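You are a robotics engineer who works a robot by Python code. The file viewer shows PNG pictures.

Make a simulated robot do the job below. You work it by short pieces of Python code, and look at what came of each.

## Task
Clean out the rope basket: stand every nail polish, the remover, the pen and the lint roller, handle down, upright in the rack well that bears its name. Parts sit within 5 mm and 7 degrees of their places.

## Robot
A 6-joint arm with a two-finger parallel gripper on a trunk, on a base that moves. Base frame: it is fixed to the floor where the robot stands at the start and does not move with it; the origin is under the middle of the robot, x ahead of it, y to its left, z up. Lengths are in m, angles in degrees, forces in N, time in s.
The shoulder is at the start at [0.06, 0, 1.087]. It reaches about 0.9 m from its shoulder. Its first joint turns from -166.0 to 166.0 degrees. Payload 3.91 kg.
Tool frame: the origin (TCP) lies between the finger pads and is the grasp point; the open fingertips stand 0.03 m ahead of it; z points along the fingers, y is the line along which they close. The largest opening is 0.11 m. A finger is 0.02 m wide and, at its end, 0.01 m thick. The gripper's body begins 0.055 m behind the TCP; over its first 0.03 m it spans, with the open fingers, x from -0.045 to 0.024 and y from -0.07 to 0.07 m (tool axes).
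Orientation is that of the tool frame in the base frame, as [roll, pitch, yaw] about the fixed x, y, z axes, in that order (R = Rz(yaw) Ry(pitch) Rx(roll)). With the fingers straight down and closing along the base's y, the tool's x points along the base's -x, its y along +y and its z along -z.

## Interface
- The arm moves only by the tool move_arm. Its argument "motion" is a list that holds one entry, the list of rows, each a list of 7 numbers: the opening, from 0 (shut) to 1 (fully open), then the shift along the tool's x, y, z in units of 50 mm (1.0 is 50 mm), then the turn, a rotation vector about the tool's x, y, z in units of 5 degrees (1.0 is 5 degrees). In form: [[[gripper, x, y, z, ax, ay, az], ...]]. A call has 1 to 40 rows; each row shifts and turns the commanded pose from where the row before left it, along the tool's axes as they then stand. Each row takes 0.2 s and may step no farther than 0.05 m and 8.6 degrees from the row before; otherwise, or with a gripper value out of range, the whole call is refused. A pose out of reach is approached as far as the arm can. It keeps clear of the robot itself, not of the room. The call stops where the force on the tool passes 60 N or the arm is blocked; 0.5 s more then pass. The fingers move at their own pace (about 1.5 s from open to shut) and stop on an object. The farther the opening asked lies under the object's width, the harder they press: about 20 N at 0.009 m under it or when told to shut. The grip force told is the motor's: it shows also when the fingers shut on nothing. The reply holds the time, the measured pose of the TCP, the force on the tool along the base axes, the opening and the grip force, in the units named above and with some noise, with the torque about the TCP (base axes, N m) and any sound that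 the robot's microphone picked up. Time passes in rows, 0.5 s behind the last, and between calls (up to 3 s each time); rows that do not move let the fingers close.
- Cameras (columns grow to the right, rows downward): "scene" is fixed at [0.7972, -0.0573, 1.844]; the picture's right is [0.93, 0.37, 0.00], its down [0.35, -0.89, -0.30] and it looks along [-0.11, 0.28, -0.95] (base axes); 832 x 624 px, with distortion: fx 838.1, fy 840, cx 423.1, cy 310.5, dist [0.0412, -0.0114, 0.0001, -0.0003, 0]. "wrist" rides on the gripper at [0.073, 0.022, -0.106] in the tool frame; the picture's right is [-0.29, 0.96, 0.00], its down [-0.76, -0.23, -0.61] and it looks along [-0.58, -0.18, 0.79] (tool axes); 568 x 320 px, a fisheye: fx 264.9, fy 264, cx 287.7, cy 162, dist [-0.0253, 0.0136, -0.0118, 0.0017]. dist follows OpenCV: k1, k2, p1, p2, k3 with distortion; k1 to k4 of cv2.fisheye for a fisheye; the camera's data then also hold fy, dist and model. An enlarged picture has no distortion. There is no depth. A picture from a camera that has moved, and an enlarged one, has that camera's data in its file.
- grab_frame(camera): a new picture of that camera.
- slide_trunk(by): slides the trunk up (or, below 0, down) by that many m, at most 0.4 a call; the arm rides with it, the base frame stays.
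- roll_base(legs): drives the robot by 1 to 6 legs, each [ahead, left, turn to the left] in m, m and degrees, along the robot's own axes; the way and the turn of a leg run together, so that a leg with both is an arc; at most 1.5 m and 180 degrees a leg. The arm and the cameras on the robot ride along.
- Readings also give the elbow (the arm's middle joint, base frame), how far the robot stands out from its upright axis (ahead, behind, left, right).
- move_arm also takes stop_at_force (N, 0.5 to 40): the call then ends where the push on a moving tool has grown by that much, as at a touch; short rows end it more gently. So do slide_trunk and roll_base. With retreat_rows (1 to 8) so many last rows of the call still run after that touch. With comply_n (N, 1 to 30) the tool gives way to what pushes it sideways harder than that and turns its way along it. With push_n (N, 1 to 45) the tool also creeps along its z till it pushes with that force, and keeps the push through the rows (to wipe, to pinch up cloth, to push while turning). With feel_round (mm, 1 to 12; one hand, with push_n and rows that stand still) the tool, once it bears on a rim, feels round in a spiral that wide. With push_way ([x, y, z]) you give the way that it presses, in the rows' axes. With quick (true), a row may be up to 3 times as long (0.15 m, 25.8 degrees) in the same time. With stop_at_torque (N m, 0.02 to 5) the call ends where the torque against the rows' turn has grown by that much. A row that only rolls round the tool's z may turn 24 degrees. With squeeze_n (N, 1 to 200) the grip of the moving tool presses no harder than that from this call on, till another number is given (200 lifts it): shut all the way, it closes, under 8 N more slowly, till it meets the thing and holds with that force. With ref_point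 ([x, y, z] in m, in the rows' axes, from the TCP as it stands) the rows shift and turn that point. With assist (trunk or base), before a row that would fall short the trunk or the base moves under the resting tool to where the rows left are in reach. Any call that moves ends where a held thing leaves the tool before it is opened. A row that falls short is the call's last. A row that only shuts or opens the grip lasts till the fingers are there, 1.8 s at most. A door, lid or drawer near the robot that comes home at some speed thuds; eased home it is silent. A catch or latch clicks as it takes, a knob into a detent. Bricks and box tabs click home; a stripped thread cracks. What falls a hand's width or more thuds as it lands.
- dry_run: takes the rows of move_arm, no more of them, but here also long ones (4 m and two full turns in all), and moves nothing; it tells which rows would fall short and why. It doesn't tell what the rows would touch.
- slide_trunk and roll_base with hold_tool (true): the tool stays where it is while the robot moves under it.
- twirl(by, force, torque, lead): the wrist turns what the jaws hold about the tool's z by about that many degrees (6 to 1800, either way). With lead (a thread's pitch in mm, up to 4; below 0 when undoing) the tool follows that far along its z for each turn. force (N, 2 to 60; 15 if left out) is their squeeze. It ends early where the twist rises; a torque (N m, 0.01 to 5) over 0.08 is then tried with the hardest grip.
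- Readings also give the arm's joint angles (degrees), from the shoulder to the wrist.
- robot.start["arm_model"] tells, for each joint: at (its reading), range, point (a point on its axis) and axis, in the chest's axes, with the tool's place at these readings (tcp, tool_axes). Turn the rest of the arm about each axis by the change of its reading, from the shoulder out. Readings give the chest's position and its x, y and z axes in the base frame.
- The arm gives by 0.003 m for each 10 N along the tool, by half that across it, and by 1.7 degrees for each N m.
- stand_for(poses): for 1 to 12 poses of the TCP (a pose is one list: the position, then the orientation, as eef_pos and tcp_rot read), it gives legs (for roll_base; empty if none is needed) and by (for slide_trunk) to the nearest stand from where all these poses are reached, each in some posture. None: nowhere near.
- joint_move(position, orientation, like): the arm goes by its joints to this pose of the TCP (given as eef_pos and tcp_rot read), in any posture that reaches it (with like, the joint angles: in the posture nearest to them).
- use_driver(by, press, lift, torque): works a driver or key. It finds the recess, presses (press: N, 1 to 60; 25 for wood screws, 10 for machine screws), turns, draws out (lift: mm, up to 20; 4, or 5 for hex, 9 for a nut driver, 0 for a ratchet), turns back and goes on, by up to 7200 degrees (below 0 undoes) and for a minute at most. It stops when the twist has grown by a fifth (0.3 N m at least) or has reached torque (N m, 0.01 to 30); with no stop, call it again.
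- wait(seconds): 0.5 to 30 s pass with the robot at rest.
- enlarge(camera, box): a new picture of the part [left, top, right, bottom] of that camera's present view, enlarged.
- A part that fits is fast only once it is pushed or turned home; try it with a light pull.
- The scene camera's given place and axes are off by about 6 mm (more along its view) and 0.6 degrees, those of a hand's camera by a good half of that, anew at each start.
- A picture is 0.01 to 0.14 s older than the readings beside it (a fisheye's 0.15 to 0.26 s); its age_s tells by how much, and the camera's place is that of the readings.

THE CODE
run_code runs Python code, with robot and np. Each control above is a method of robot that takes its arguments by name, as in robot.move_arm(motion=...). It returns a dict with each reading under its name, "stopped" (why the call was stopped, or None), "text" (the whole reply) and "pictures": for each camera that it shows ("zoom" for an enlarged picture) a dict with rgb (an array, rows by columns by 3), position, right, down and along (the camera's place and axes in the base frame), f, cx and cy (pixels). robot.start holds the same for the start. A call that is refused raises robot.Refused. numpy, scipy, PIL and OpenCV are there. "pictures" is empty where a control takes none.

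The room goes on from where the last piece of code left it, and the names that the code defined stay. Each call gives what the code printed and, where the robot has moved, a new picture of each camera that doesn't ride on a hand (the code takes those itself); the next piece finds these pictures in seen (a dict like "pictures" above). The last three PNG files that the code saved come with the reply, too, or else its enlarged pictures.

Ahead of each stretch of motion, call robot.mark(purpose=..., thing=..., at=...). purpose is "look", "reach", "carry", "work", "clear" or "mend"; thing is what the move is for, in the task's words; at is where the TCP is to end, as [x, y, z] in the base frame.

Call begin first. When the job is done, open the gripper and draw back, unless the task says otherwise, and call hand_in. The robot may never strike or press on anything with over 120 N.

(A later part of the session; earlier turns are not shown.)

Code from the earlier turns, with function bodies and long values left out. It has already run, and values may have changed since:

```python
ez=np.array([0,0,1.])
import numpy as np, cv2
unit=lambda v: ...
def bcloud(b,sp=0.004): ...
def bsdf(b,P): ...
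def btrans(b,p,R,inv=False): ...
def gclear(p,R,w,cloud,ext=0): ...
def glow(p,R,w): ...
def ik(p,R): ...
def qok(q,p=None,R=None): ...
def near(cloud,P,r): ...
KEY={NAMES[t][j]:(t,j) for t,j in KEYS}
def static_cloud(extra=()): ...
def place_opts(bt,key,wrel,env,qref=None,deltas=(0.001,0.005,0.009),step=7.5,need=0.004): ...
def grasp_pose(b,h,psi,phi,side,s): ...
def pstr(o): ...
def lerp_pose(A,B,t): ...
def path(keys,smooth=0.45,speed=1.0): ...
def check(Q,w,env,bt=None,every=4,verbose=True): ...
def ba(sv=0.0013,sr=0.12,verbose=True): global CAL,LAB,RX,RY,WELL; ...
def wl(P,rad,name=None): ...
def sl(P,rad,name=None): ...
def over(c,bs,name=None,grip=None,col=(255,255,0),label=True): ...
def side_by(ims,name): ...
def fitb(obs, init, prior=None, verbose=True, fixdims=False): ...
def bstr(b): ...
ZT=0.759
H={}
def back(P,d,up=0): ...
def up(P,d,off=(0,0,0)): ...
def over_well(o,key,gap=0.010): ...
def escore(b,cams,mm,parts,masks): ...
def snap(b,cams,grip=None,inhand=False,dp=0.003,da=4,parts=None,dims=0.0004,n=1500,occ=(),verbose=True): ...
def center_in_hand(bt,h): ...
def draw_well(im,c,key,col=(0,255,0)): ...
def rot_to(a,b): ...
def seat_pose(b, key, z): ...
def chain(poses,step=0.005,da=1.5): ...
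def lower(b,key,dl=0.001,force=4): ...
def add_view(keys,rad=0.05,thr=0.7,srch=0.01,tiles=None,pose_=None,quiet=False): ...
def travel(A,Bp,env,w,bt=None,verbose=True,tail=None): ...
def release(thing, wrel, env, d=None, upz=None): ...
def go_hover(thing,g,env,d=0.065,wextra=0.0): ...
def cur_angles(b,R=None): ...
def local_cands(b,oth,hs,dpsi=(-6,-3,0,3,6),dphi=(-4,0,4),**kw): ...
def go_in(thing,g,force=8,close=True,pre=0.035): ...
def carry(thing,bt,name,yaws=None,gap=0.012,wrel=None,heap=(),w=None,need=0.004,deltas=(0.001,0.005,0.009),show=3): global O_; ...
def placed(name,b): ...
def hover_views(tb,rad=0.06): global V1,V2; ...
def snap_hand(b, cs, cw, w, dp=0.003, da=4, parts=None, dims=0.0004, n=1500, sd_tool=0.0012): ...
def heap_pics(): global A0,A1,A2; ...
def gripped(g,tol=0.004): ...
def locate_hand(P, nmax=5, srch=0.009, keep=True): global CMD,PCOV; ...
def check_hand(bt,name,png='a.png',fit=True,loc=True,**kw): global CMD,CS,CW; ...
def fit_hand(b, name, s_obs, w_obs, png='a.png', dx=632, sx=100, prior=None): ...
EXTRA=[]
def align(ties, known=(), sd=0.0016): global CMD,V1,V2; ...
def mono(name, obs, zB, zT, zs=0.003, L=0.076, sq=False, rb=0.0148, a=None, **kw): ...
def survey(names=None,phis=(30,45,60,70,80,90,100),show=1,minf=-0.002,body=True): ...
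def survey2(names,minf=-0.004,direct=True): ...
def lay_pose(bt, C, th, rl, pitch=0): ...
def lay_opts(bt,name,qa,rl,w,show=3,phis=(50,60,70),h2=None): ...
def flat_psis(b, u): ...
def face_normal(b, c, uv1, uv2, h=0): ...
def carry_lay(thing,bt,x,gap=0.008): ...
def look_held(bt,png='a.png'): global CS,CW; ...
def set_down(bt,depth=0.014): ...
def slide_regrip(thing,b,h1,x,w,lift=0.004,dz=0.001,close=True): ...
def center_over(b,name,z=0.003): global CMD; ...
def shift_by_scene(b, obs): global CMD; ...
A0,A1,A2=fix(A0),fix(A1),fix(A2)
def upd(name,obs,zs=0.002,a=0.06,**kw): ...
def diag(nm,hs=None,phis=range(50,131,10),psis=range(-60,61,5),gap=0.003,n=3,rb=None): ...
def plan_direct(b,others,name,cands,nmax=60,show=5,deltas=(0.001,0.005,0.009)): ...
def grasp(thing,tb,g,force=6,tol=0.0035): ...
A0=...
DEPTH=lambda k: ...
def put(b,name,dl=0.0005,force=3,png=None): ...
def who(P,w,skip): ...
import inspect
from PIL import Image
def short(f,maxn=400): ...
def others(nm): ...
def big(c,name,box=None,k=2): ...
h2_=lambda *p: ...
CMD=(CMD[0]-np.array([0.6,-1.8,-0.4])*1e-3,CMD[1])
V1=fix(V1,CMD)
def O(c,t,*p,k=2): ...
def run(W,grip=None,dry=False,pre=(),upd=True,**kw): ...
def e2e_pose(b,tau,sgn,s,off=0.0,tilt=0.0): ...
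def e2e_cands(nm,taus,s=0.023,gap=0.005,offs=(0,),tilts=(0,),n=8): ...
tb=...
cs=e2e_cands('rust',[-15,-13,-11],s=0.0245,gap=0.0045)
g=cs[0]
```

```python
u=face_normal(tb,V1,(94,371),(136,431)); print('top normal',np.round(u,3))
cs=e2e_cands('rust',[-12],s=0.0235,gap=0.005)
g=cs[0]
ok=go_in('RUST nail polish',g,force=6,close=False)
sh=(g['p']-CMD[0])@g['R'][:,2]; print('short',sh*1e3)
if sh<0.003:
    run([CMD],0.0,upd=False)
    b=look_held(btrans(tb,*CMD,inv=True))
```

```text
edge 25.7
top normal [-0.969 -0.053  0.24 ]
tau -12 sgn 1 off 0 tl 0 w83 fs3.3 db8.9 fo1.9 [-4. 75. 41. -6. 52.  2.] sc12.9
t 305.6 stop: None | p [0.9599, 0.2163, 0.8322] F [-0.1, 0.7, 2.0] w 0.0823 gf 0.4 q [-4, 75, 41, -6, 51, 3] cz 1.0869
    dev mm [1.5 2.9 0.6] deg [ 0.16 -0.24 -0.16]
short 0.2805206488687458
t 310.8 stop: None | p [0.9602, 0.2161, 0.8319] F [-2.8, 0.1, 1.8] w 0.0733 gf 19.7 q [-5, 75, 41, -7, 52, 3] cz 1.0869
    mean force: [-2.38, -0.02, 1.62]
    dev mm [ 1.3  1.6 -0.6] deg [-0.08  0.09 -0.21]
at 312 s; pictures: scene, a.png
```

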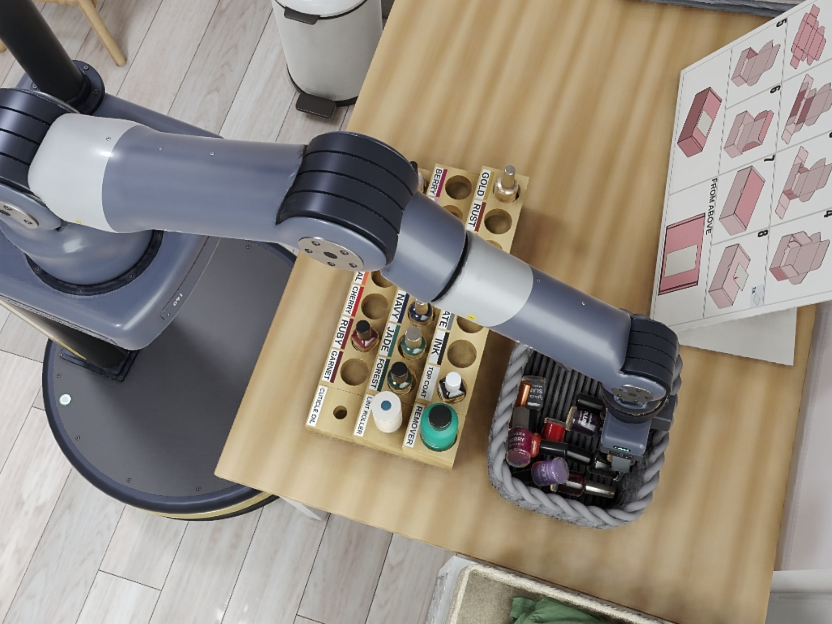

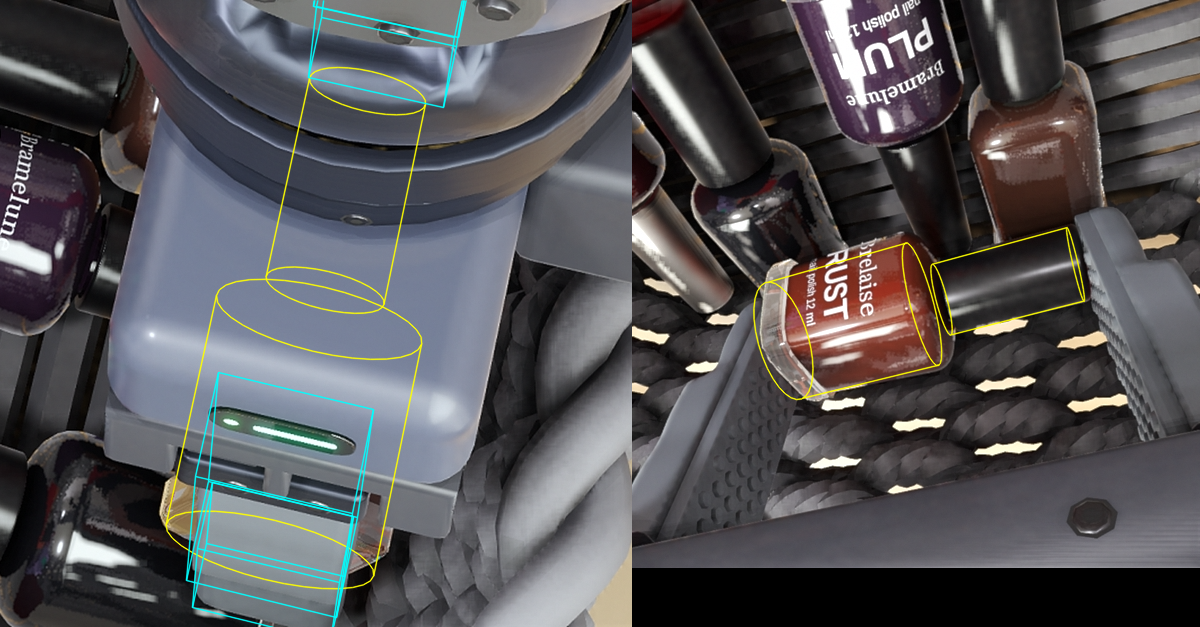

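```python
def lay_opts2(bt,ut,name,qa,rl,w,phis=(55,65),show=3,s2=0.0235,h2=None,Cs=((0.81,0.41),(0.85,0.41),(0.81,0.45),(0.86,0.45),(0.82,0.49),(0.83,0.55),(0.72,0.53),(0.64,0.52),(0.78,0.52)),ths=range(-180,180,15),yaws=None):
    """ut: in-hand direction across the bottle that must lie level"""
    env=static_cloud(EXTRA); key=KEY[name]; out=[]; h2=h2 or bt['L']-0.014; PL={}
    for phi in phis:
        for side in (1,-1):
            b0=dict(bt,B=np.zeros(3),a=np.array([1.,0,0])); p,R=grasp_pose(b0,h2,0,phi,side,s2)
            os_=place_opts(btrans(b0,p,R,True),key,0.025,env,step=15,deltas=(0.001,0.005))
            if yaws: os_=[o for o in os_ if yaws[0]<=o['yaw']<=yaws[1]]
            PL[phi,side]=os_
    at=unit(bt['a']); ut=unit(ut-at*(ut@at)); nt=np.cross(at,ut)
    if nt[2]>0: nt=-nt; ut=-ut
    for C in Cs:
        e=near(env,np.array([C[0],C[1],0.85]),0.35)
        for th in ths:
            aw=np.array([np.cos(np.radians(th)),np.sin(np.radians(th)),0]); uw=np.cross(ez,aw)
            R=np.c_[aw,uw,ez]@np.c_[at,ut,nt].T
            p=np.array([C[0],C[1],ZT+rl])-R@(bt['B']+at*bt['L']/2); P1=(p,R); q1=ik(p,R)
            if q1 is None or not qok(q1,p,R): continue
            if glow(p,R,w)[1]<ZT+0.006: continue
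            b1=btrans(bt,p,R)
            c1=min(min(gclear(p,R,w,e)),min(gclear(*up(P1,0.05),w,e)))
            if c1<0.008: continue
            if bsdf(b1,near(e,b1['B'],0.15)).min(initial=1)<0.018: continue
            for (phi,side),os_ in PL.items():
                if not os_: continue
                P2=grasp_pose(b1,h2,0,phi,side,s2); q2=ik(*P2)
                if q2 is None or not qok(q2,*P2): continue
                Pm=up(lerp_pose(P1,P2,0.5),0.03); qm=ik(*Pm)
                if qm is None or not qok(qm,*Pm) or np.abs(q1-q2).max()>130: continue
                c2=min(min(gclear(*P2,0.03,e)),min(gclear(*back(P2,0.04),0.05,e)),min(gclear(*Pm,w,e)))
                if c2<0.008: continue
                o=max(os_,key=lambda o:o['sc']-0.025*np.abs(o['q']-q2).max())
                sc=min(c1,c2,0.012)*500+o['sc']-0.025*(np.abs(q1-qa).max()+np.abs(q1-q2).max()+np.abs(o['q']-q2).max())-5*(np.hypot(C[0]-0.9,C[1]-0.2)+np.linalg.norm(WELL[key][:2]-C))
                out.append(dict(sc=sc,C=C,th=th,P1=P1,P2=P2,phi=phi,side=side,h2=h2,o=o,q1=q1,q2=q2,rl=rl,s2=s2))
    out.sort(key=lambda x:-x['sc'])
    for x in out[:show]: print('lay %.1f'%x['sc'],x['C'],x['th'],np.round(x['q1']),'phi2',x['phi'],x['side'],np.round(x['q2']),pstr(x['o']))
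    return out
bt=btrans(tb,*CMD,inv=True)
Mt=bt['B']+bt['a']*bt['L']/2; Mt[1]=0
at=np.array([0,np.sign(bt['a'][1]),0.]); bt=dict(bt,a=at,L=0.0745,B=Mt-at*0.0745/2)
u2=unit(np.array([-0.985,-0.06,0.17])); ut=CMD[1].T@u2
XS=lay_opts2(bt,ut,'RUST',ik(*CMD),0.0132,0.085,show=6)
```

```text
lay 8.7 (0.83, 0.55) -180 [-27.  78.  46.  26.  49. -79.] phi2 55 1 [-43.  71.  67. -60.  27. -86.] yaw105 dl1 df15.0 db12.8 wd0.49 q[-5, 59, 81, 59, 70, -138] sc12.5
lay 6.7 (0.72, 0.53) 0 [-45.  77.  46. -16.  73. 142.] phi2 55 1 [-31.  98.   6.  18. 107.  31.] yaw-15 dl1 df9.2 db15.0 wd0.37 q[-47, 51, 105, -100, 47, 151] sc12.5
lay 6.4 (0.78, 0.52) -30 [-37.  90.  17.  -8.  93. 158.] phi2 55 1 [-23.  96.  10.  27.  97.  50.] yaw-15 dl1 df9.2 db15.0 wd0.37 q[-47, 51, 105, -100, 47, 151] sc12.5
lay 6.3 (0.72, 0.53) -15 [-43.  80.  41. -12.  78. 152.] phi2 55 1 [-28.  89.  24.  23.  94.  38.] yaw-15 dl1 df9.2 db15.0 wd0.37 q[-47, 51, 105, -100, 47, 151] sc12.5
lay 5.9 (0.72, 0.53) 60 [-47.  68.  70. -33.  42. 101.] phi2 65 -1 [-42.  89.  21.  -7.  94. 163.] yaw0 dl1 df15.0 db15.0 wd0.32 q[-44, 55, 113, -132, 57, -9] sc12.4
lay 5.6 (0.64, 0.52) 45 [-53.  64.  79. -32.  45. 122.] phi2 55 1 [-44.  86.  32.  -1.  97.  -1.] yaw105 dl1 df15.0 db12.8 wd0.49 q[-5, 59, 81, 59, 70, -138] sc12.5
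at 312 s; pictures: none, as the robot has not moved
```

```python
Cs=[(0.82,0.40),(0.86,0.40),(0.82,0.44),(0.86,0.44),(0.82,0.48),(0.85,0.48),(0.78,0.53),(0.82,0.53),(0.72,0.53),(0.74,0.57),(0.66,0.53)]
XS=lay_opts2(bt,ut,'RUST',ik(*CMD),0.0132,0.085,show=8,Cs=Cs,yaws=(-50,10),phis=(55,65,72))
```

```text
lay 9.8 (0.82, 0.53) 105 [-36.  71.  63. -17.  27.  34.] phi2 72 -1 [-41.  89.  20. -16.  80. 120.] yaw0 dl1 df15.0 db15.0 wd0.31 q[-45, 60, 113, -133, 67, -5] sc12.3
lay 9.7 (0.82, 0.53) 105 [-36.  71.  63. -17.  27.  34.] phi2 65 -1 [-43.  94.  10. -22.  88. 120.] yaw0 dl1 df15.0 db15.0 wd0.32 q[-44, 55, 113, -132, 57, -9] sc12.4
lay 9.1 (0.74, 0.57) 120 [-42.  66.  74. -14.  19.  24.] phi2 72 -1 [-49.  78.  44. -19.  65. 118.] yaw0 dl1 df15.0 db15.0 wd0.31 q[-45, 60, 113, -133, 67, -5] sc12.3
lay 9.0 (0.74, 0.57) 105 [-44.  67.  72. -26.  24.  52.] phi2 72 -1 [-48.  82.  35. -16.  74. 129.] yaw0 dl1 df15.0 db15.0 wd0.31 q[-45, 60, 113, -133, 67, -5] sc12.3
lay 8.9 (0.74, 0.57) 120 [-42.  66.  74. -14.  19.  24.] phi2 65 -1 [-51.  81.  40. -25.  71. 121.] yaw0 dl1 df15.0 db15.0 wd0.32 q[-44, 55, 113, -132, 57, -9] sc12.4
lay 8.9 (0.74, 0.57) 105 [-44.  67.  72. -26.  24.  52.] phi2 65 -1 [-50.  86.  28. -21.  82. 130.] yaw0 dl1 df15.0 db15.0 wd0.32 q[-44, 55, 113, -132, 57, -9] sc12.4
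lay 8.9 (0.74, 0.57) 135 [-40.  66.  74.   7.  18. -12.] phi2 72 -1 [-49.  75.  52. -22.  57. 106.] yaw0 dl1 df15.0 db15.0 wd0.31 q[-45, 60, 113, -133, 67, -5] sc12.3
lay 8.8 (0.74, 0.57) 105 [-44.  67.  72. -26.  24.  52.] phi2 55 -1 [-52.  94.  13. -27.  95. 130.] yaw0 dl1 df15.0 db15.0 wd0.33 q[-42, 49, 112, -127, 42, -18] sc12.5
at 312 s; pictures: none, as the robot has not moved
```

```python
X=XS[0]; H.pop('rust')
carry_lay('RUST nail polish',bt,X)
b=look_held(bt)
heap_pics()
```

```text
rows 13 clear finger 2.4@0.00 body 8.4@0.00 held 1.1@0.00 arm 58.2@1.00 badq 0
dry 13 every row is in reach
t 317.8 stop: None | p [0.8125, 0.528, 0.8043] F [-0.3, 0.6, -0.3] w 0.0733 gf 19.9 q [-36, 69, 63, -17, 28, 34] cz 1.087
    dev mm [ 0.8 -0.3  0.6] deg [-0.16 -0.15  0.1 ]
at 321 s; pictures: scene, a.png, b.png, c.png
```

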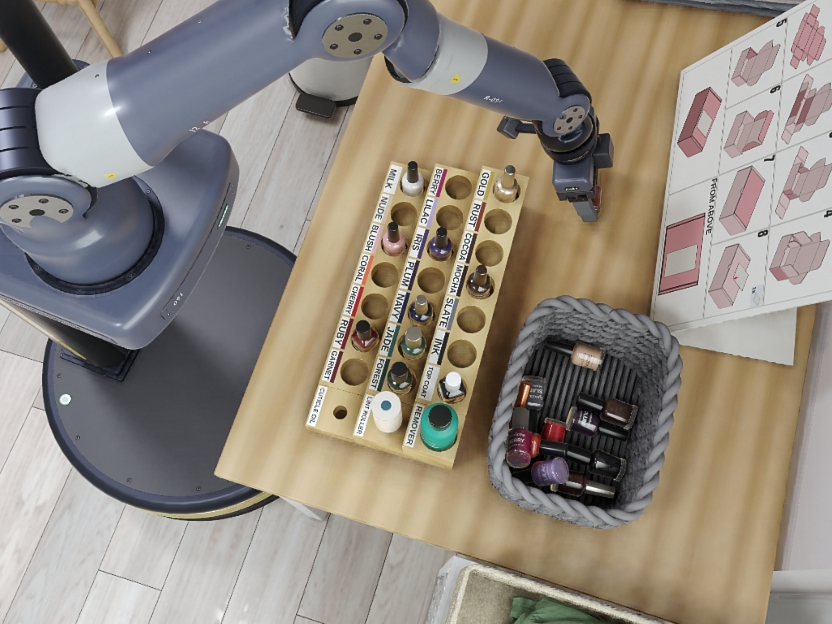

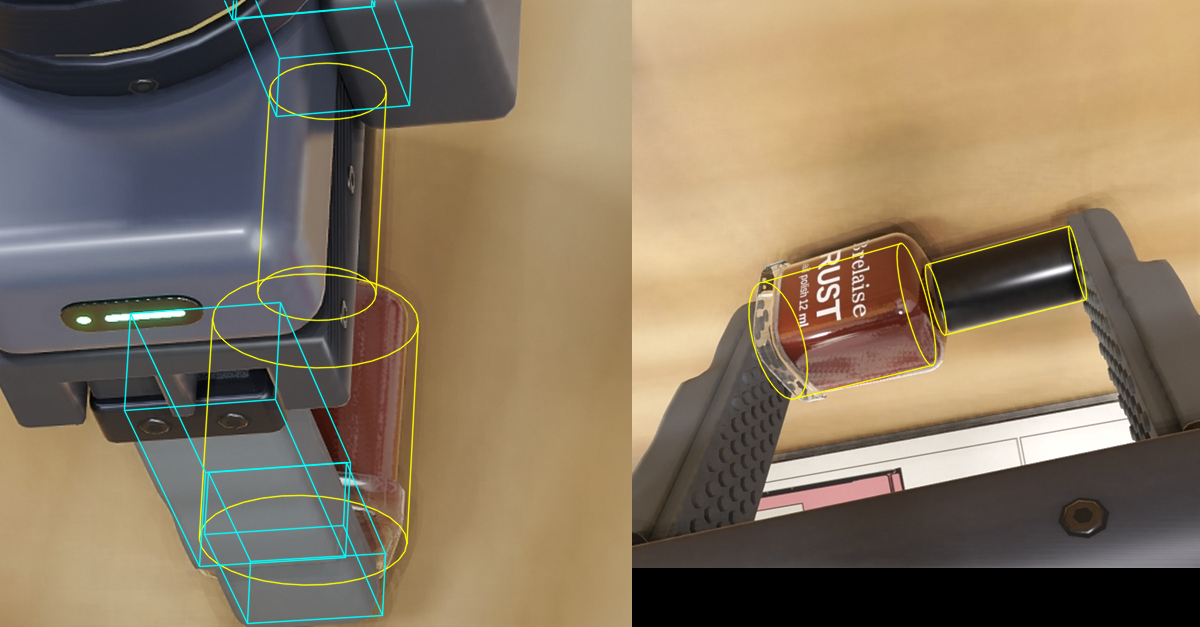

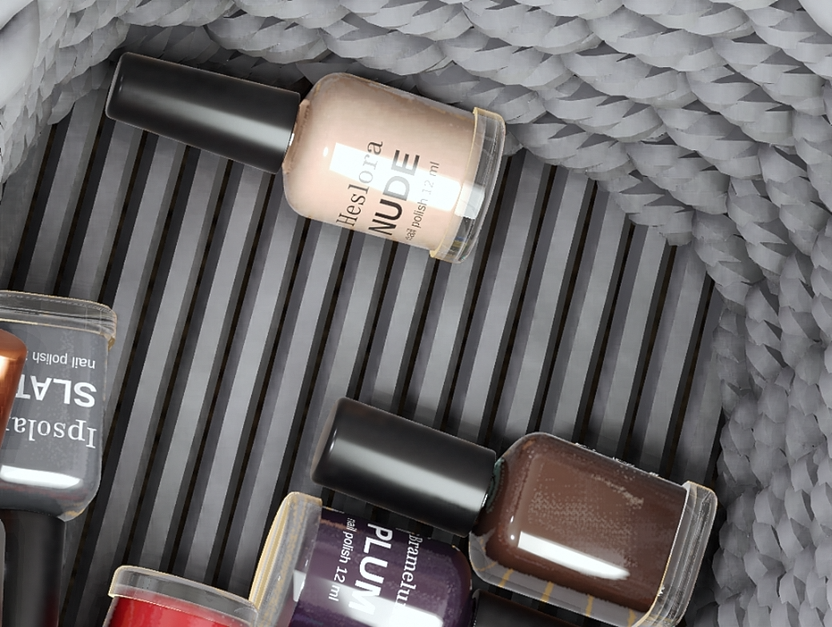

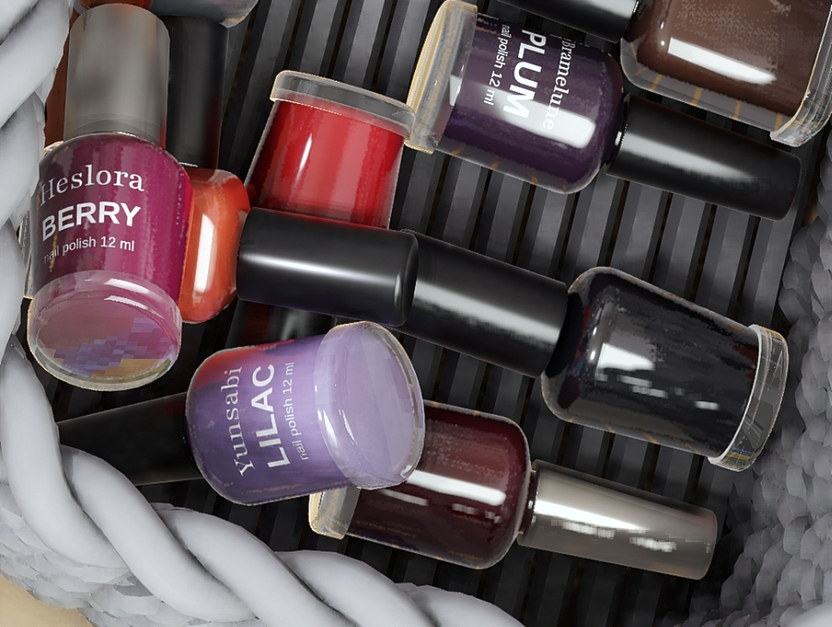

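```python
b=set_down(bt)
def regrip_e2e(thing,b,X,w1,w2=0.031,rise=0.03):
    b=dict(b); a=b['a'].copy(); M=b['B']+a*b['L']/2; a[2]=0; a=unit(a); b['a']=a; b['B']=M-a*b['L']/2
    P2=grasp_pose(b,X['h2'],0,X['phi'],X['side'],X['s2'])
    P2h=back(P2,0.032); A=up(CMD,rise)
    Pm=lerp_pose(A,P2h,0.5); Pm=(np.r_[Pm[0][:2],max(A[0][2],P2h[0][2])+0.006],Pm[1])
    W,Q=path([CMD,A+('l',),Pm+('l',),P2h+('l',)],smooth=0.3)
    bc=bcloud(b).astype('f4'); top=bc[:,2].max()
    gs=[]; wc=w1; 
    for p_,R_ in [w_[:2] for w_ in W]:
        if glow(p_,R_,w1)[0]>top+0.004 or wc<w1: wc=w2
        gs.append(wc/0.11)
    print('rows',len(W),'min clear to bottle',[round(min(gclear(w_[0],w_[1],x_,bc)[0] for x_ in ((w1,) if g_*0.11>w2+1e-4 else (w1,(w1+w2)/2,w2)))*1e3,1) for w_,g_ in zip(W,gs)])
    check(Q,w1,static_cloud(EXTRA))
    return b,P2,W,gs
b,P2,W,gs=regrip_e2e('RUST nail polish',b,X,0.084)
print(np.round(gs,2)); run(W,dry=True)
```

```text
t 324.1 stop: stopped in row 4: the force on the tool changed by as much as was asked; the commanded pose now lies on the row's line, as far along as the tool got | p [0.8126, 0.5295, 0.7974] F [-0.3, -0.8, -0.3] w 0.0733 gf 20.2 q [-36, 70, 63, -17, 28, 34] cz 1.087
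    stopped in row 4: the force on the tool changed by as much as was asked; the commanded pose now lies on the row's line, as far along as the tool got
   !! dev mm [0.7 0.8 8.2] deg [-0.07 -0.04 -0.1 ]
axis over table 16.027969718117152 15.761649813586963 tips 6.685781312733785
rows 14 min clear to bottle [4.6, 7.8, 9.3, 10.8, 12.3, 14.0, 15.0, 15.0, 15.0, 15.0, 15.0, 15.0, 15.0, 15.0]
clear finger 15.0@0.00 body 15.0@0.00 held 15.0@0.00 arm 43.9@0.00 badq 0
[0.76 0.28 0.28 0.28 0.28 0.28 0.28 0.28 0.28 0.28 0.28 0.28 0.28 0.28]
dry 14 every row is in reach
at 325 s; pictures: scene
```

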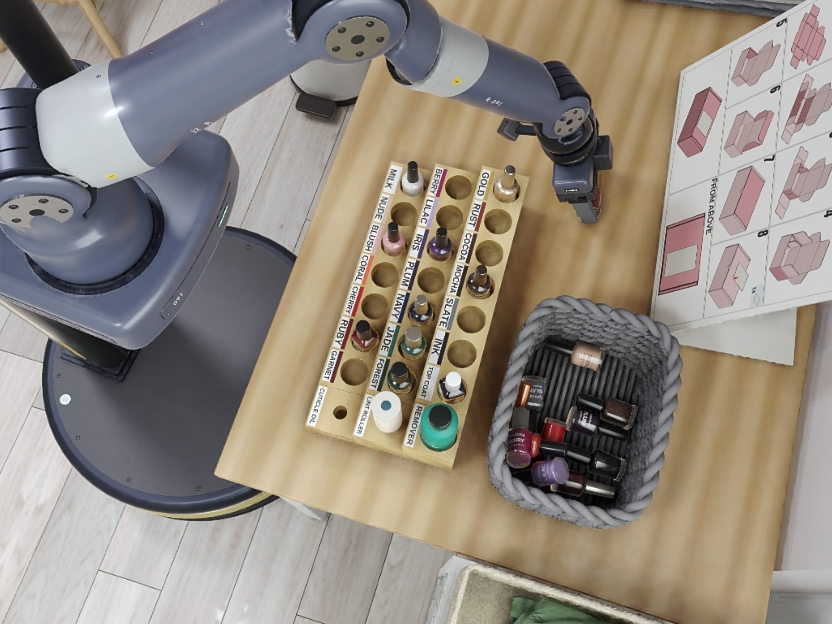

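```python
gs=[0.084/0.11]*4+[0.031/0.11]*(len(W)-4)
robot.mark(purpose='reach',thing='RUST nail polish',at=P2[0].tolist())
run(W+[W[-1]],gs+[gs[-1]],pre=(0.084/0.11,0.084/0.11))
M=b['B']+b['a']*0.04
CS=sl(M,0.048); CW=wl(M,0.058)
side_by([over(CS,[b],label=False)[:,100:732],over(CW,[b],label=False)],'a.png')
```

```text
t 329.5 stop: None | p [0.81, 0.5704, 0.8287] F [0.4, -0.2, -0.1] w 0.0314 gf 0.1 q [-41, 86, 19, -16, 83, 119] cz 1.087
    dev mm [-0.2 -0.  -0.1] deg [ 0.18  0.21 -0.01]
at 330 s; pictures: scene, a.png
```

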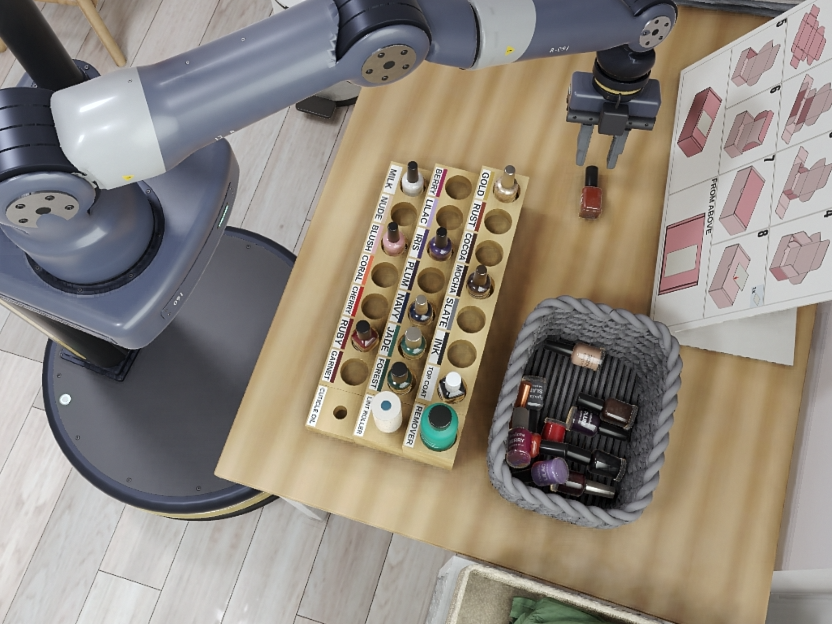

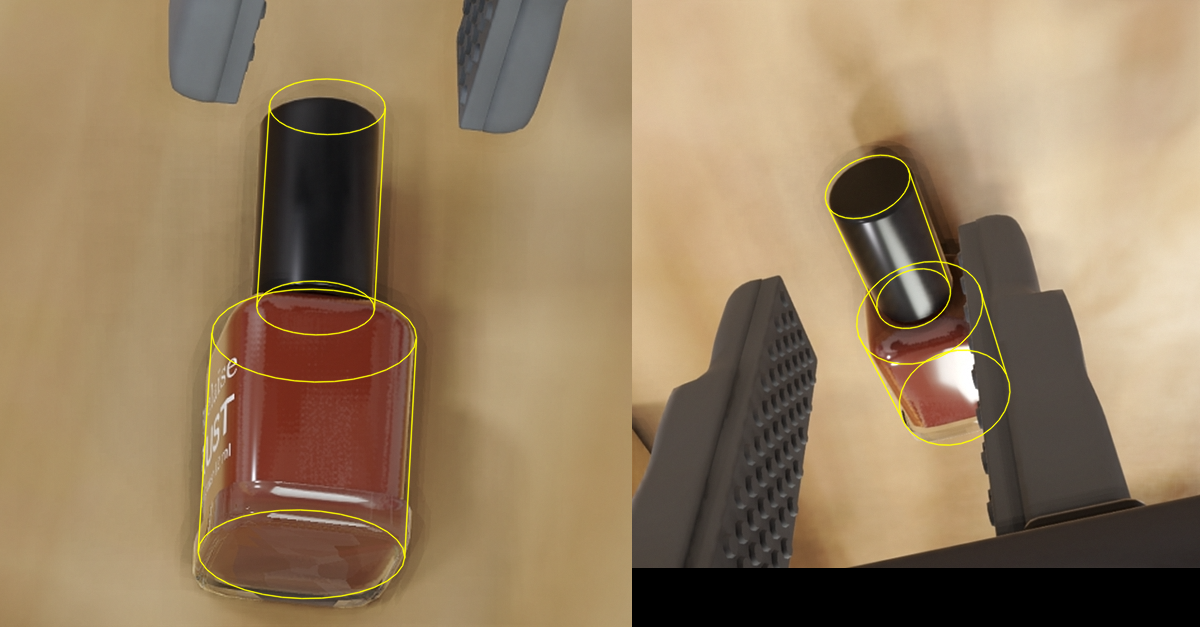

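```python
def S_(t,*p): return (CS,t)+tuple((x+100,y) for x,y in p)
def W_(t,*p): return (CW,t)+tuple((x-632,y) for x,y in p)
tb=fitb([S_('c1a',(322,97),(262,122),(378,128)),S_('cs',(256,280),(372,280)),S_('b0',(296,560)),W_('c1a',(827,197),(911,175),(875,153),(855,219)),W_('cs',(874,310),(945,265))],b,dict(z=(ZT+0.014,0.001),a=0.03,L=0.001))
p,R=grasp_pose(tb,tb['L']-0.014,0,X['phi'],X['side'],0.0235)
g=dict(p=p,R=R,w=0.029,r=0.0086,h=tb['L']-0.014)
print('tip over table',(glow(p,R,0.03)[0]-ZT)*1e3, np.round((p-CMD[0])*1e3,1))
bt=grasp('RUST nail polish',tb,g)
if bt is not None:
    carry('RUST nail polish',bt,'RUST',gap=0.010,yaws=(-45,0),lift=up(CMD,0.07))
    b=check_hand(bt,'RUST',fit=False)
    heap_pics()
```

```text
rust B[0.831  0.4934 0.7731] T[0.812  0.5646 0.7726] elev-0 L73.6 rb15.0 hb36.0 rc9.0/8.7 hc40.7 cost 3.5 sdB [0.5 1.1 1. ] sda [0.4 1. ]
tip over table 4.381489109293257 [  2.9 -11.3 -32.6]
t 331.6 stop: None | p [0.8132, 0.5578, 0.7941] F [0.1, 0.2, 0.5] w 0.0294 gf 0.1 q [-41, 88, 21, -17, 79, 120] cz 1.087
    dev mm [-0.5 -1.5 -0.3] deg [ 0.03 -0.17 -0.03]
t 332.1 stop: None | p [0.8133, 0.5583, 0.794] F [-0.3, 0.0, -0.8] w 0.0172 gf 20.0 q [-41, 88, 20, -17, 80, 120] cz 1.087
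    mean force: [0.41, 0.28, 0.07]
    dev mm [ 0.4  0.5 -0.4] deg [-0.06 -0.07 -0.04]
yaw-7 dl1 df12.5 db15.0 wd0.33 q[-48, 60, 109, -121, 66, -10] sc9.9
yaw0 dl1 df15.0 db15.0 wd0.31 q[-45, 60, 113, -133, 67, -5] sc9.8
yaw-15 dl1 df9.2 db15.0 wd0.36 q[-51, 61, 105, -109, 67, -14] sc9.8
rows 33 clear finger 15.0@0.00 body 15.0@0.00 held 12.5@0.90 arm 105.2@0.00 badq 0
dry 33 every row is in reach
t 339.6 stop: None | p [0.7, 0.4083, 0.9203] F [-1.4, 0.1, -0.4] w 0.0171 gf 19.9 q [-48, 56, 111, -120, 65, -12] cz 1.087
    dev mm [ 1.2  0.  -1.2] deg [ 0.06 -0.3   0.11]
labels 7 cost 0.9 hand-cmd [-1.3  0.5  1.7] hand-meas [-1.4  0.5  1.8] sd [0.4 0.4 0.6]
foot off well [ 0.1  0.6 10.7] lean 0.3
at 340 s; pictures: scene, a.png, b.png, c.png
```

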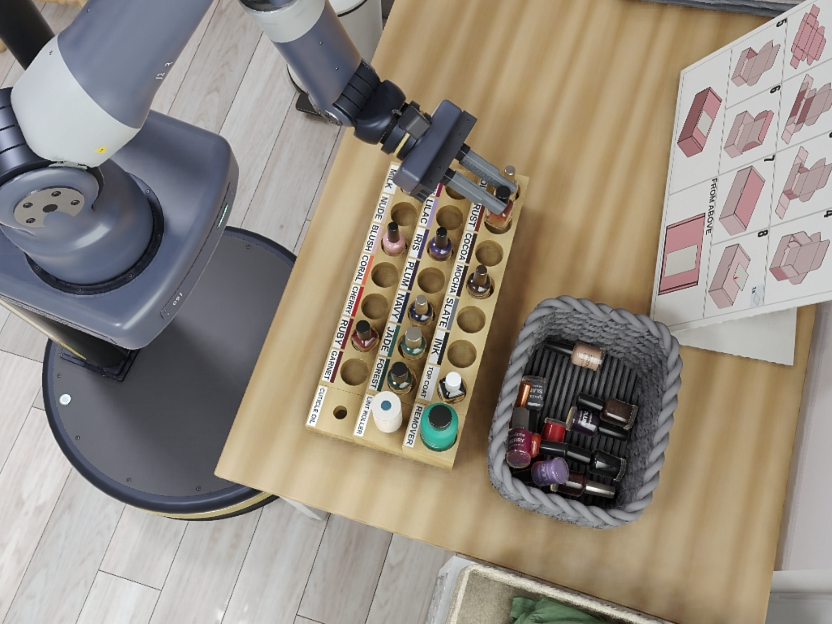

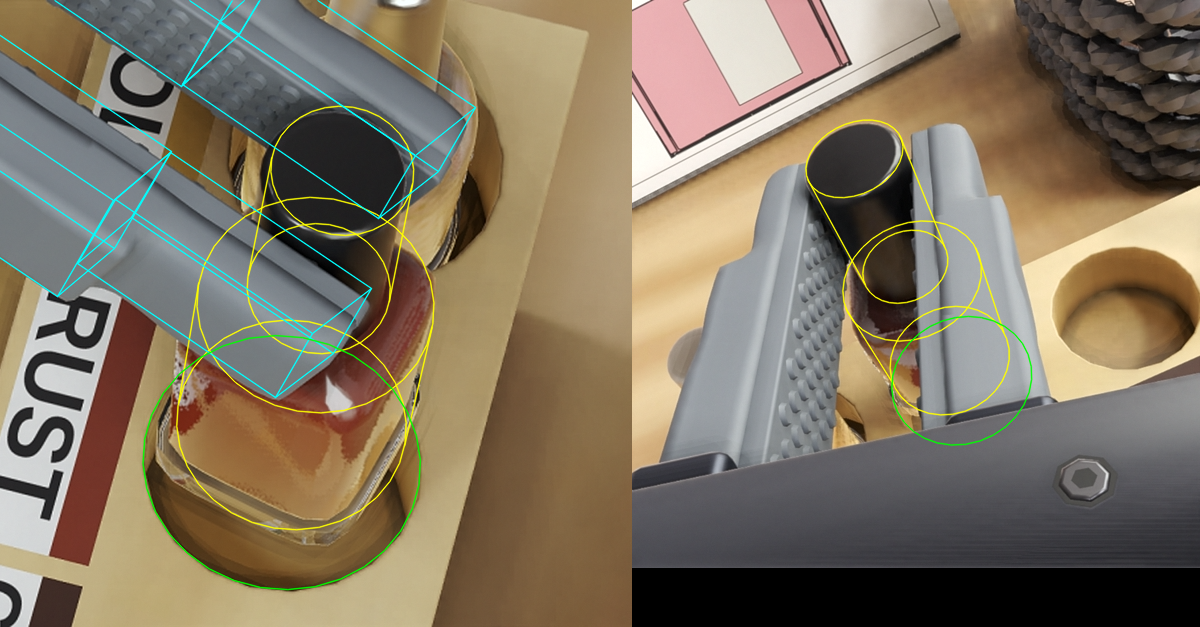

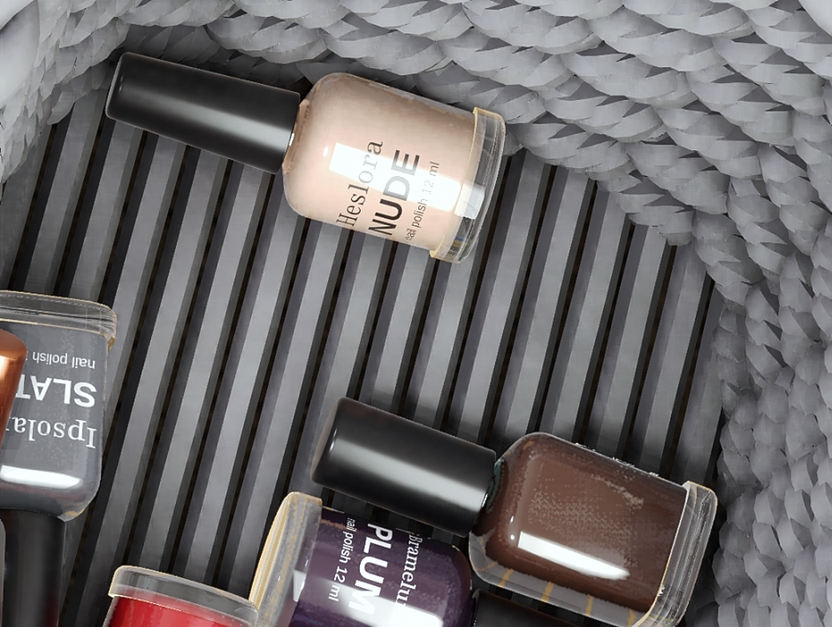

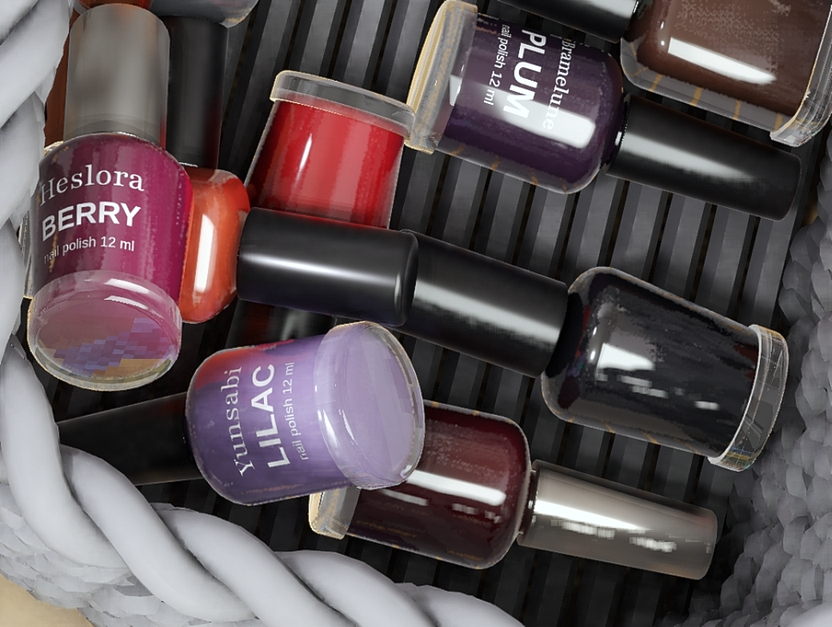

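```python
b=dict(b,rb=0.0175)
b=fit_hand(b,'RUST',[('c1a',(337,108),(409,170),(263,175),(335,237)),('b0a',(157,462),(320,546),(421,398))],
   [('c1a',(807,168),(903,145),(865,120),(845,197)),('cs',(825,225))],prior=dict(rb=0.0004,L=0.0005))
robot.mark(purpose='carry',thing='RUST nail polish',at=(CMD[0]-ez*0.028).tolist())
b=center_over(b,'RUST',z=0.003)
key=KEY['RUST']
CS=sl(WELL[key]+ez*0.004,0.026)
Image.fromarray(draw_well(over(CS,[b],label=False),CS,key)).save('b.png')
```

```text
rust B[0.7211 0.4063 0.8556] T[0.7208 0.4061 0.9293] elev90 L73.7 rb17.9 hb36.0 rc11.5/8.8 hc41.5 cost 3.2 sdB [0.4 0.5 0.6] sda [0.4 0.4]
foot off well [-0.4  0.5 10.6] lean 0.3
t 340.5 stop: None | p [0.7007, 0.4101, 0.9149] F [0.3, -0.6, 0.4] w 0.0171 gf 19.7 q [-48, 56, 110, -120, 65, -12] cz 1.087
    dev mm [1.1 1.  0.1] deg [0.   0.22 0.08]
labels 7 cost 1.1 hand-cmd [-1.  -0.2  0.5] hand-meas [-2.1 -1.2  0.4] sd [0.4 0.4 0.6]
foot off well [-1.2 -0.1  3.4] lean 0.2
at 341 s; pictures: scene, a.png, b.png
```

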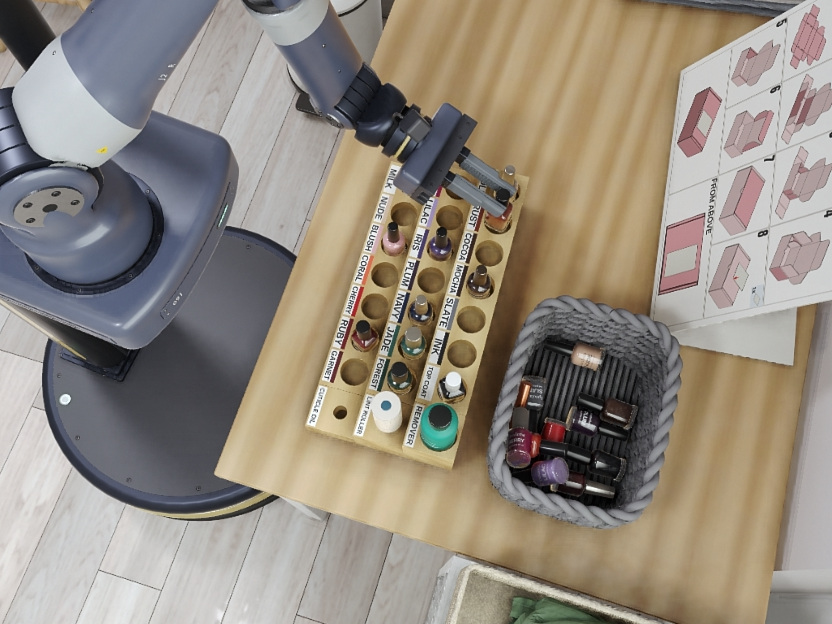

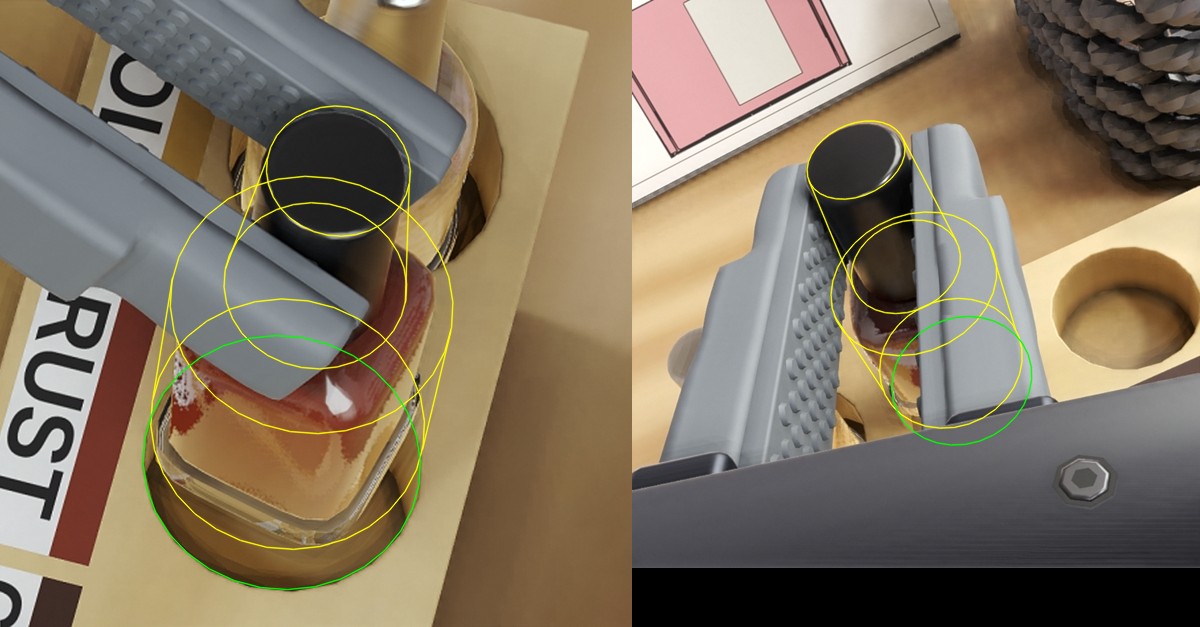

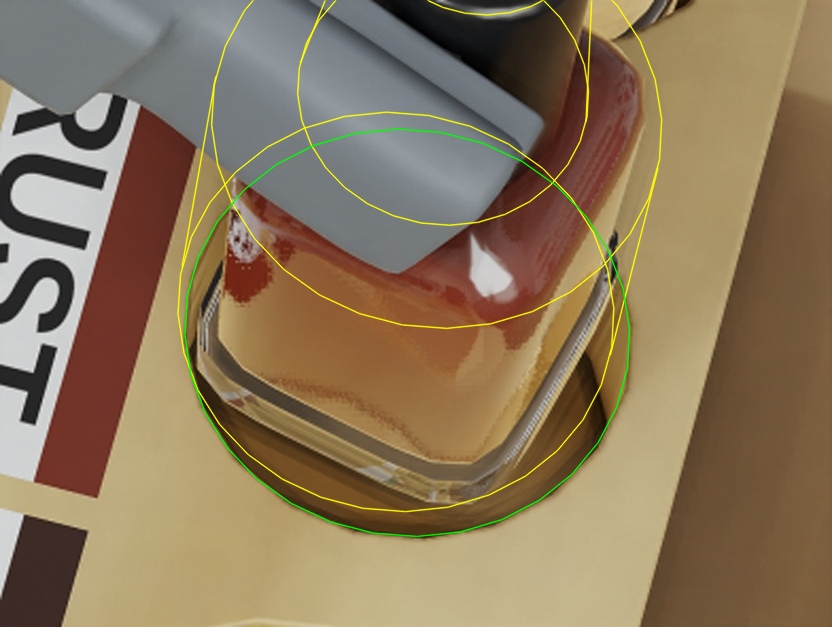

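```python
b=dict(b,rb=0.0176,rc=0.009)
b=shift_by_scene(b,[(CS,'b0a',(201,380),(470,503),(617,283))])
print(np.round((b['B']-WELL[key])*1e3,1))
r=put(b,'RUST',dl=0.0005,png='a.png')
```

```text
shift [0.7 0.  0. ]
[-0.6 -0.1  3.4]
t 342.1 stop: None | p [0.6991, 0.4076, 0.8931] F [-0.5, -0.4, -0.7] w 0.0171 gf 19.6 q [-48, 60, 109, -121, 66, -10] cz 1.087
    dev mm [-0.1 -1.  -0.9] deg [-0.02  0.36 -0.  ]
foot [  0.    0.  -17.5]
at 342 s; pictures: scene, a.png
```

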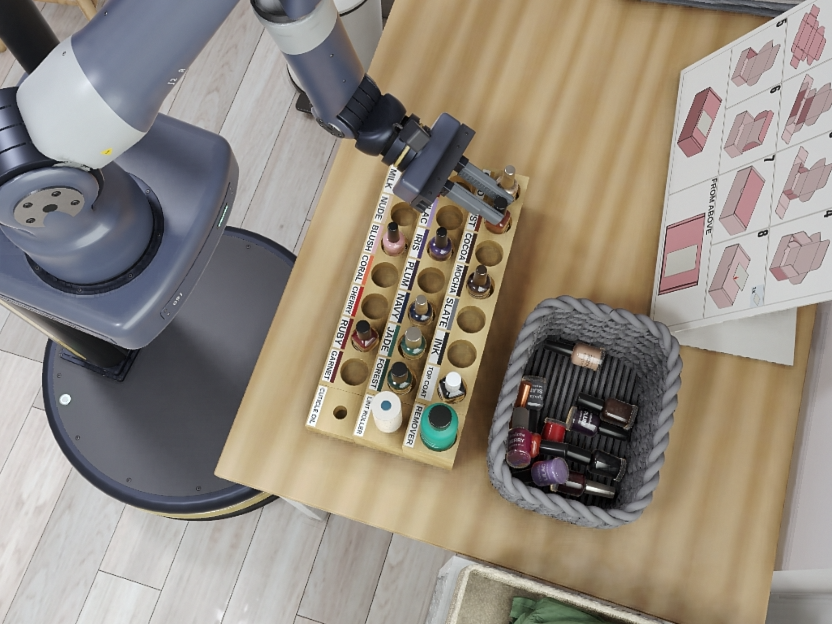

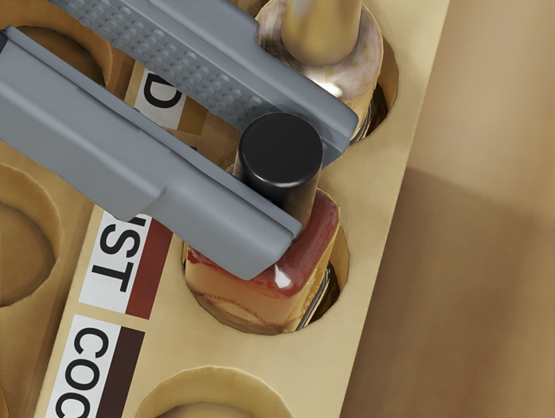

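```python
upd('cocoa',[(A1,'c1',(343,397),(311,480)),(A1,'c0',(496,449),(470,533)),(A1,'b0',(716,490),(672,622))],zs=0.0007,a=0.1)
upd('ink',[(A2,'c0',(569,281),(547,375)),(A2,'cs',(430,234),(420,332)),(A2,'b0',(788,340),(745,470))],zs=0.0007)
upd('garnet',[(A2,'c1',(718,511),(705,580)),(A2,'c0',(535,461),(516,545))],zs=0.0007)
upd('plum',[(A2,'c1',(803,155),(784,219)),(A2,'c0',(628,95),(608,176)),(A2,'b0',(443,0),(407,147))],zs=0.0007)
upd('cherry',[(A2,'b0',(274,82),(416,116)),(A2,'bs',(252,180),(392,200))],zs=0.0007)
upd('coral',[(A2,'c1',(416,236),(400,325)),(A2,'c0',(248,208),(238,297))],zs=0.001,a=0.03)
bb=H['berry']
H['berry']=fitb([(A2,'b0a',(28,330),(180,340),(105,391),(52,372),(158,374)),(A2,'bs',(190,210),(31,215)),(A2,'c1a',(120,4),(78,17),(165,25)),(A2,'cs',(66,110),(167,120)),(A2,'c0',(63,140),(165,148))],
    dict(bb,hb=0.038,hc=0.044),dict(L=0.0003,rb=0.0002,rc=0.0002,rc2=0.0002,a=0.2,z=(0.828,0.002)))
over(A0,list(H.values()),'a.png')
S=survey2(['berry','lilac','coral','ink','garnet','plum','cocoa'])
```

```text
cocoa B[0.9702 0.2449 0.7796] T[0.8962 0.2402 0.7811] elev1 L74.2 rb14.8 hb36.0 rc8.6/8.7 hc42.4 cost 0.4 sdB [0.8 0.7 1.6] sda [1.4 4.7]
ink B[0.9769 0.1743 0.7799] T[0.9019 0.172  0.7803] elev0 L75.1 rb14.8 hb36.0 rc9.4/9.3 hc42.7 cost 0.8 sdB [0.9 0.6 1.3] sda [0.9 3.4]
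garnet B[0.9003 0.1328 0.78  ] T[0.975  0.1443 0.78  ] elev0 L75.5 rb14.8 hb36.0 rc8.3/6.7 hc39.0 cost 0.0 sdB [1.4 1.1 1.3] sda [1.2 3.4]
plum B[0.8937 0.2118 0.7802] T[0.9692 0.2172 0.7794] elev-1 L75.7 rb15.1 hb36.0 rc8.3/6.6 hc39.9 cost 0.3 sdB [0.8 0.6 1.2] sda [0.9 3. ]
cherry B[0.8805 0.2012 0.78  ] T[0.8866 0.1299 0.78  ] elev0 L71.6 rb14.0 hb36.0 rc8.5/8.0 hc41.0 cost 0.9 sdB [0.5 1.  1.3] sda [1.7 3.4]
coral B[0.8295 0.1536 0.7954] T[0.9002 0.164  0.8147] elev15 L74.0 rb16.2 hb36.0 rc8.6/8.6 hc42.0 cost 0.4 sdB [1.3 1.3 1.1] sda [1.3 1.7]
berry B[0.8484 0.1283 0.838 ] T[0.8339 0.1923 0.7982] elev-31 L76.8 rb14.5 hb38.1 rc9.7/9.5 hc48.1 cost 3.9 sdB [0.4 0.6 2.3] sda [0.4 0.9]
== berry elev -31
== lilac elev -45
   body 5 h8 psi-30 phi130 side1 tilt23 w36 fs4.6 fo-4.0 db14.7 q[-3, 68, 59, -29, 47, -163] sc3.6 | minphi h8 psi-30 phi130 side1 tilt23 w36 fs4.6 fo-4.0 db14.7 q[-3, 68, 59, -29, 47, -163] sc3.6
== coral elev 15
   cap 11 h53 psi40 phi70 side-1 tilt38 w23 fs15.0 fo-3.4 db10.2 q[-11, 78, 44, -38, 74, -149] sc4.1 | minphi h53 psi30 phi60 side1 tilt31 w23 fs15.0 fo-3.7 db15.0 q[-8, 82, 32, -26, 85, 17] sc4.0
   direct 10.6 h53 psi40 phi70 side-1 tilt38 w23 fs15.0 fo-3.4 db10.2 q[-11, 78, 44, -38, 74, -149] sc4.1 || yaw-20 dl1 df8.3 db15.0 wd0.22 q[-58, 73, 122, -107, 74, 15] sc11.5
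== ink elev 0
   cap 7 h60 psi0 phi90 side-1 tilt0 w25 fs15.0 fo-1.2 db8.7 q[1, 78, 39, 0, 63, -3] sc7.6 | minphi h60 psi0 phi90 side-1 tilt0 w25 fs15.0 fo-1.2 db8.7 q[1, 78, 39, 0, 63, -3] sc7.6
   body 1 h30 psi0 phi80 side-1 tilt10 w36 fs15.0 fo-2.8 db5.7 q[1, 77, 42, 1, 51, -3] sc3.4 | minphi h30 psi0 phi80 side-1 tilt10 w36 fs15.0 fo-2.8 db5.7 q[1, 77, 42, 1, 51, -3] sc3.4
   direct no direct plan of 8
== garnet elev 0
== plum elev -1
   body 6 h30 psi0 phi90 side1 tilt1 w36 fs15.0 fo-3.5 db9.0 q[-3, 80, 36, 0, 65, -2] sc5.1 | minphi h8 psi0 phi80 side1 tilt11 w36 fs15.0 fo-3.6 db12.4 q[-3, 84, 28, 0, 79, -1] sc4.6
   direct no direct plan of 6
== cocoa elev 1
at 342 s; pictures: a.png
```

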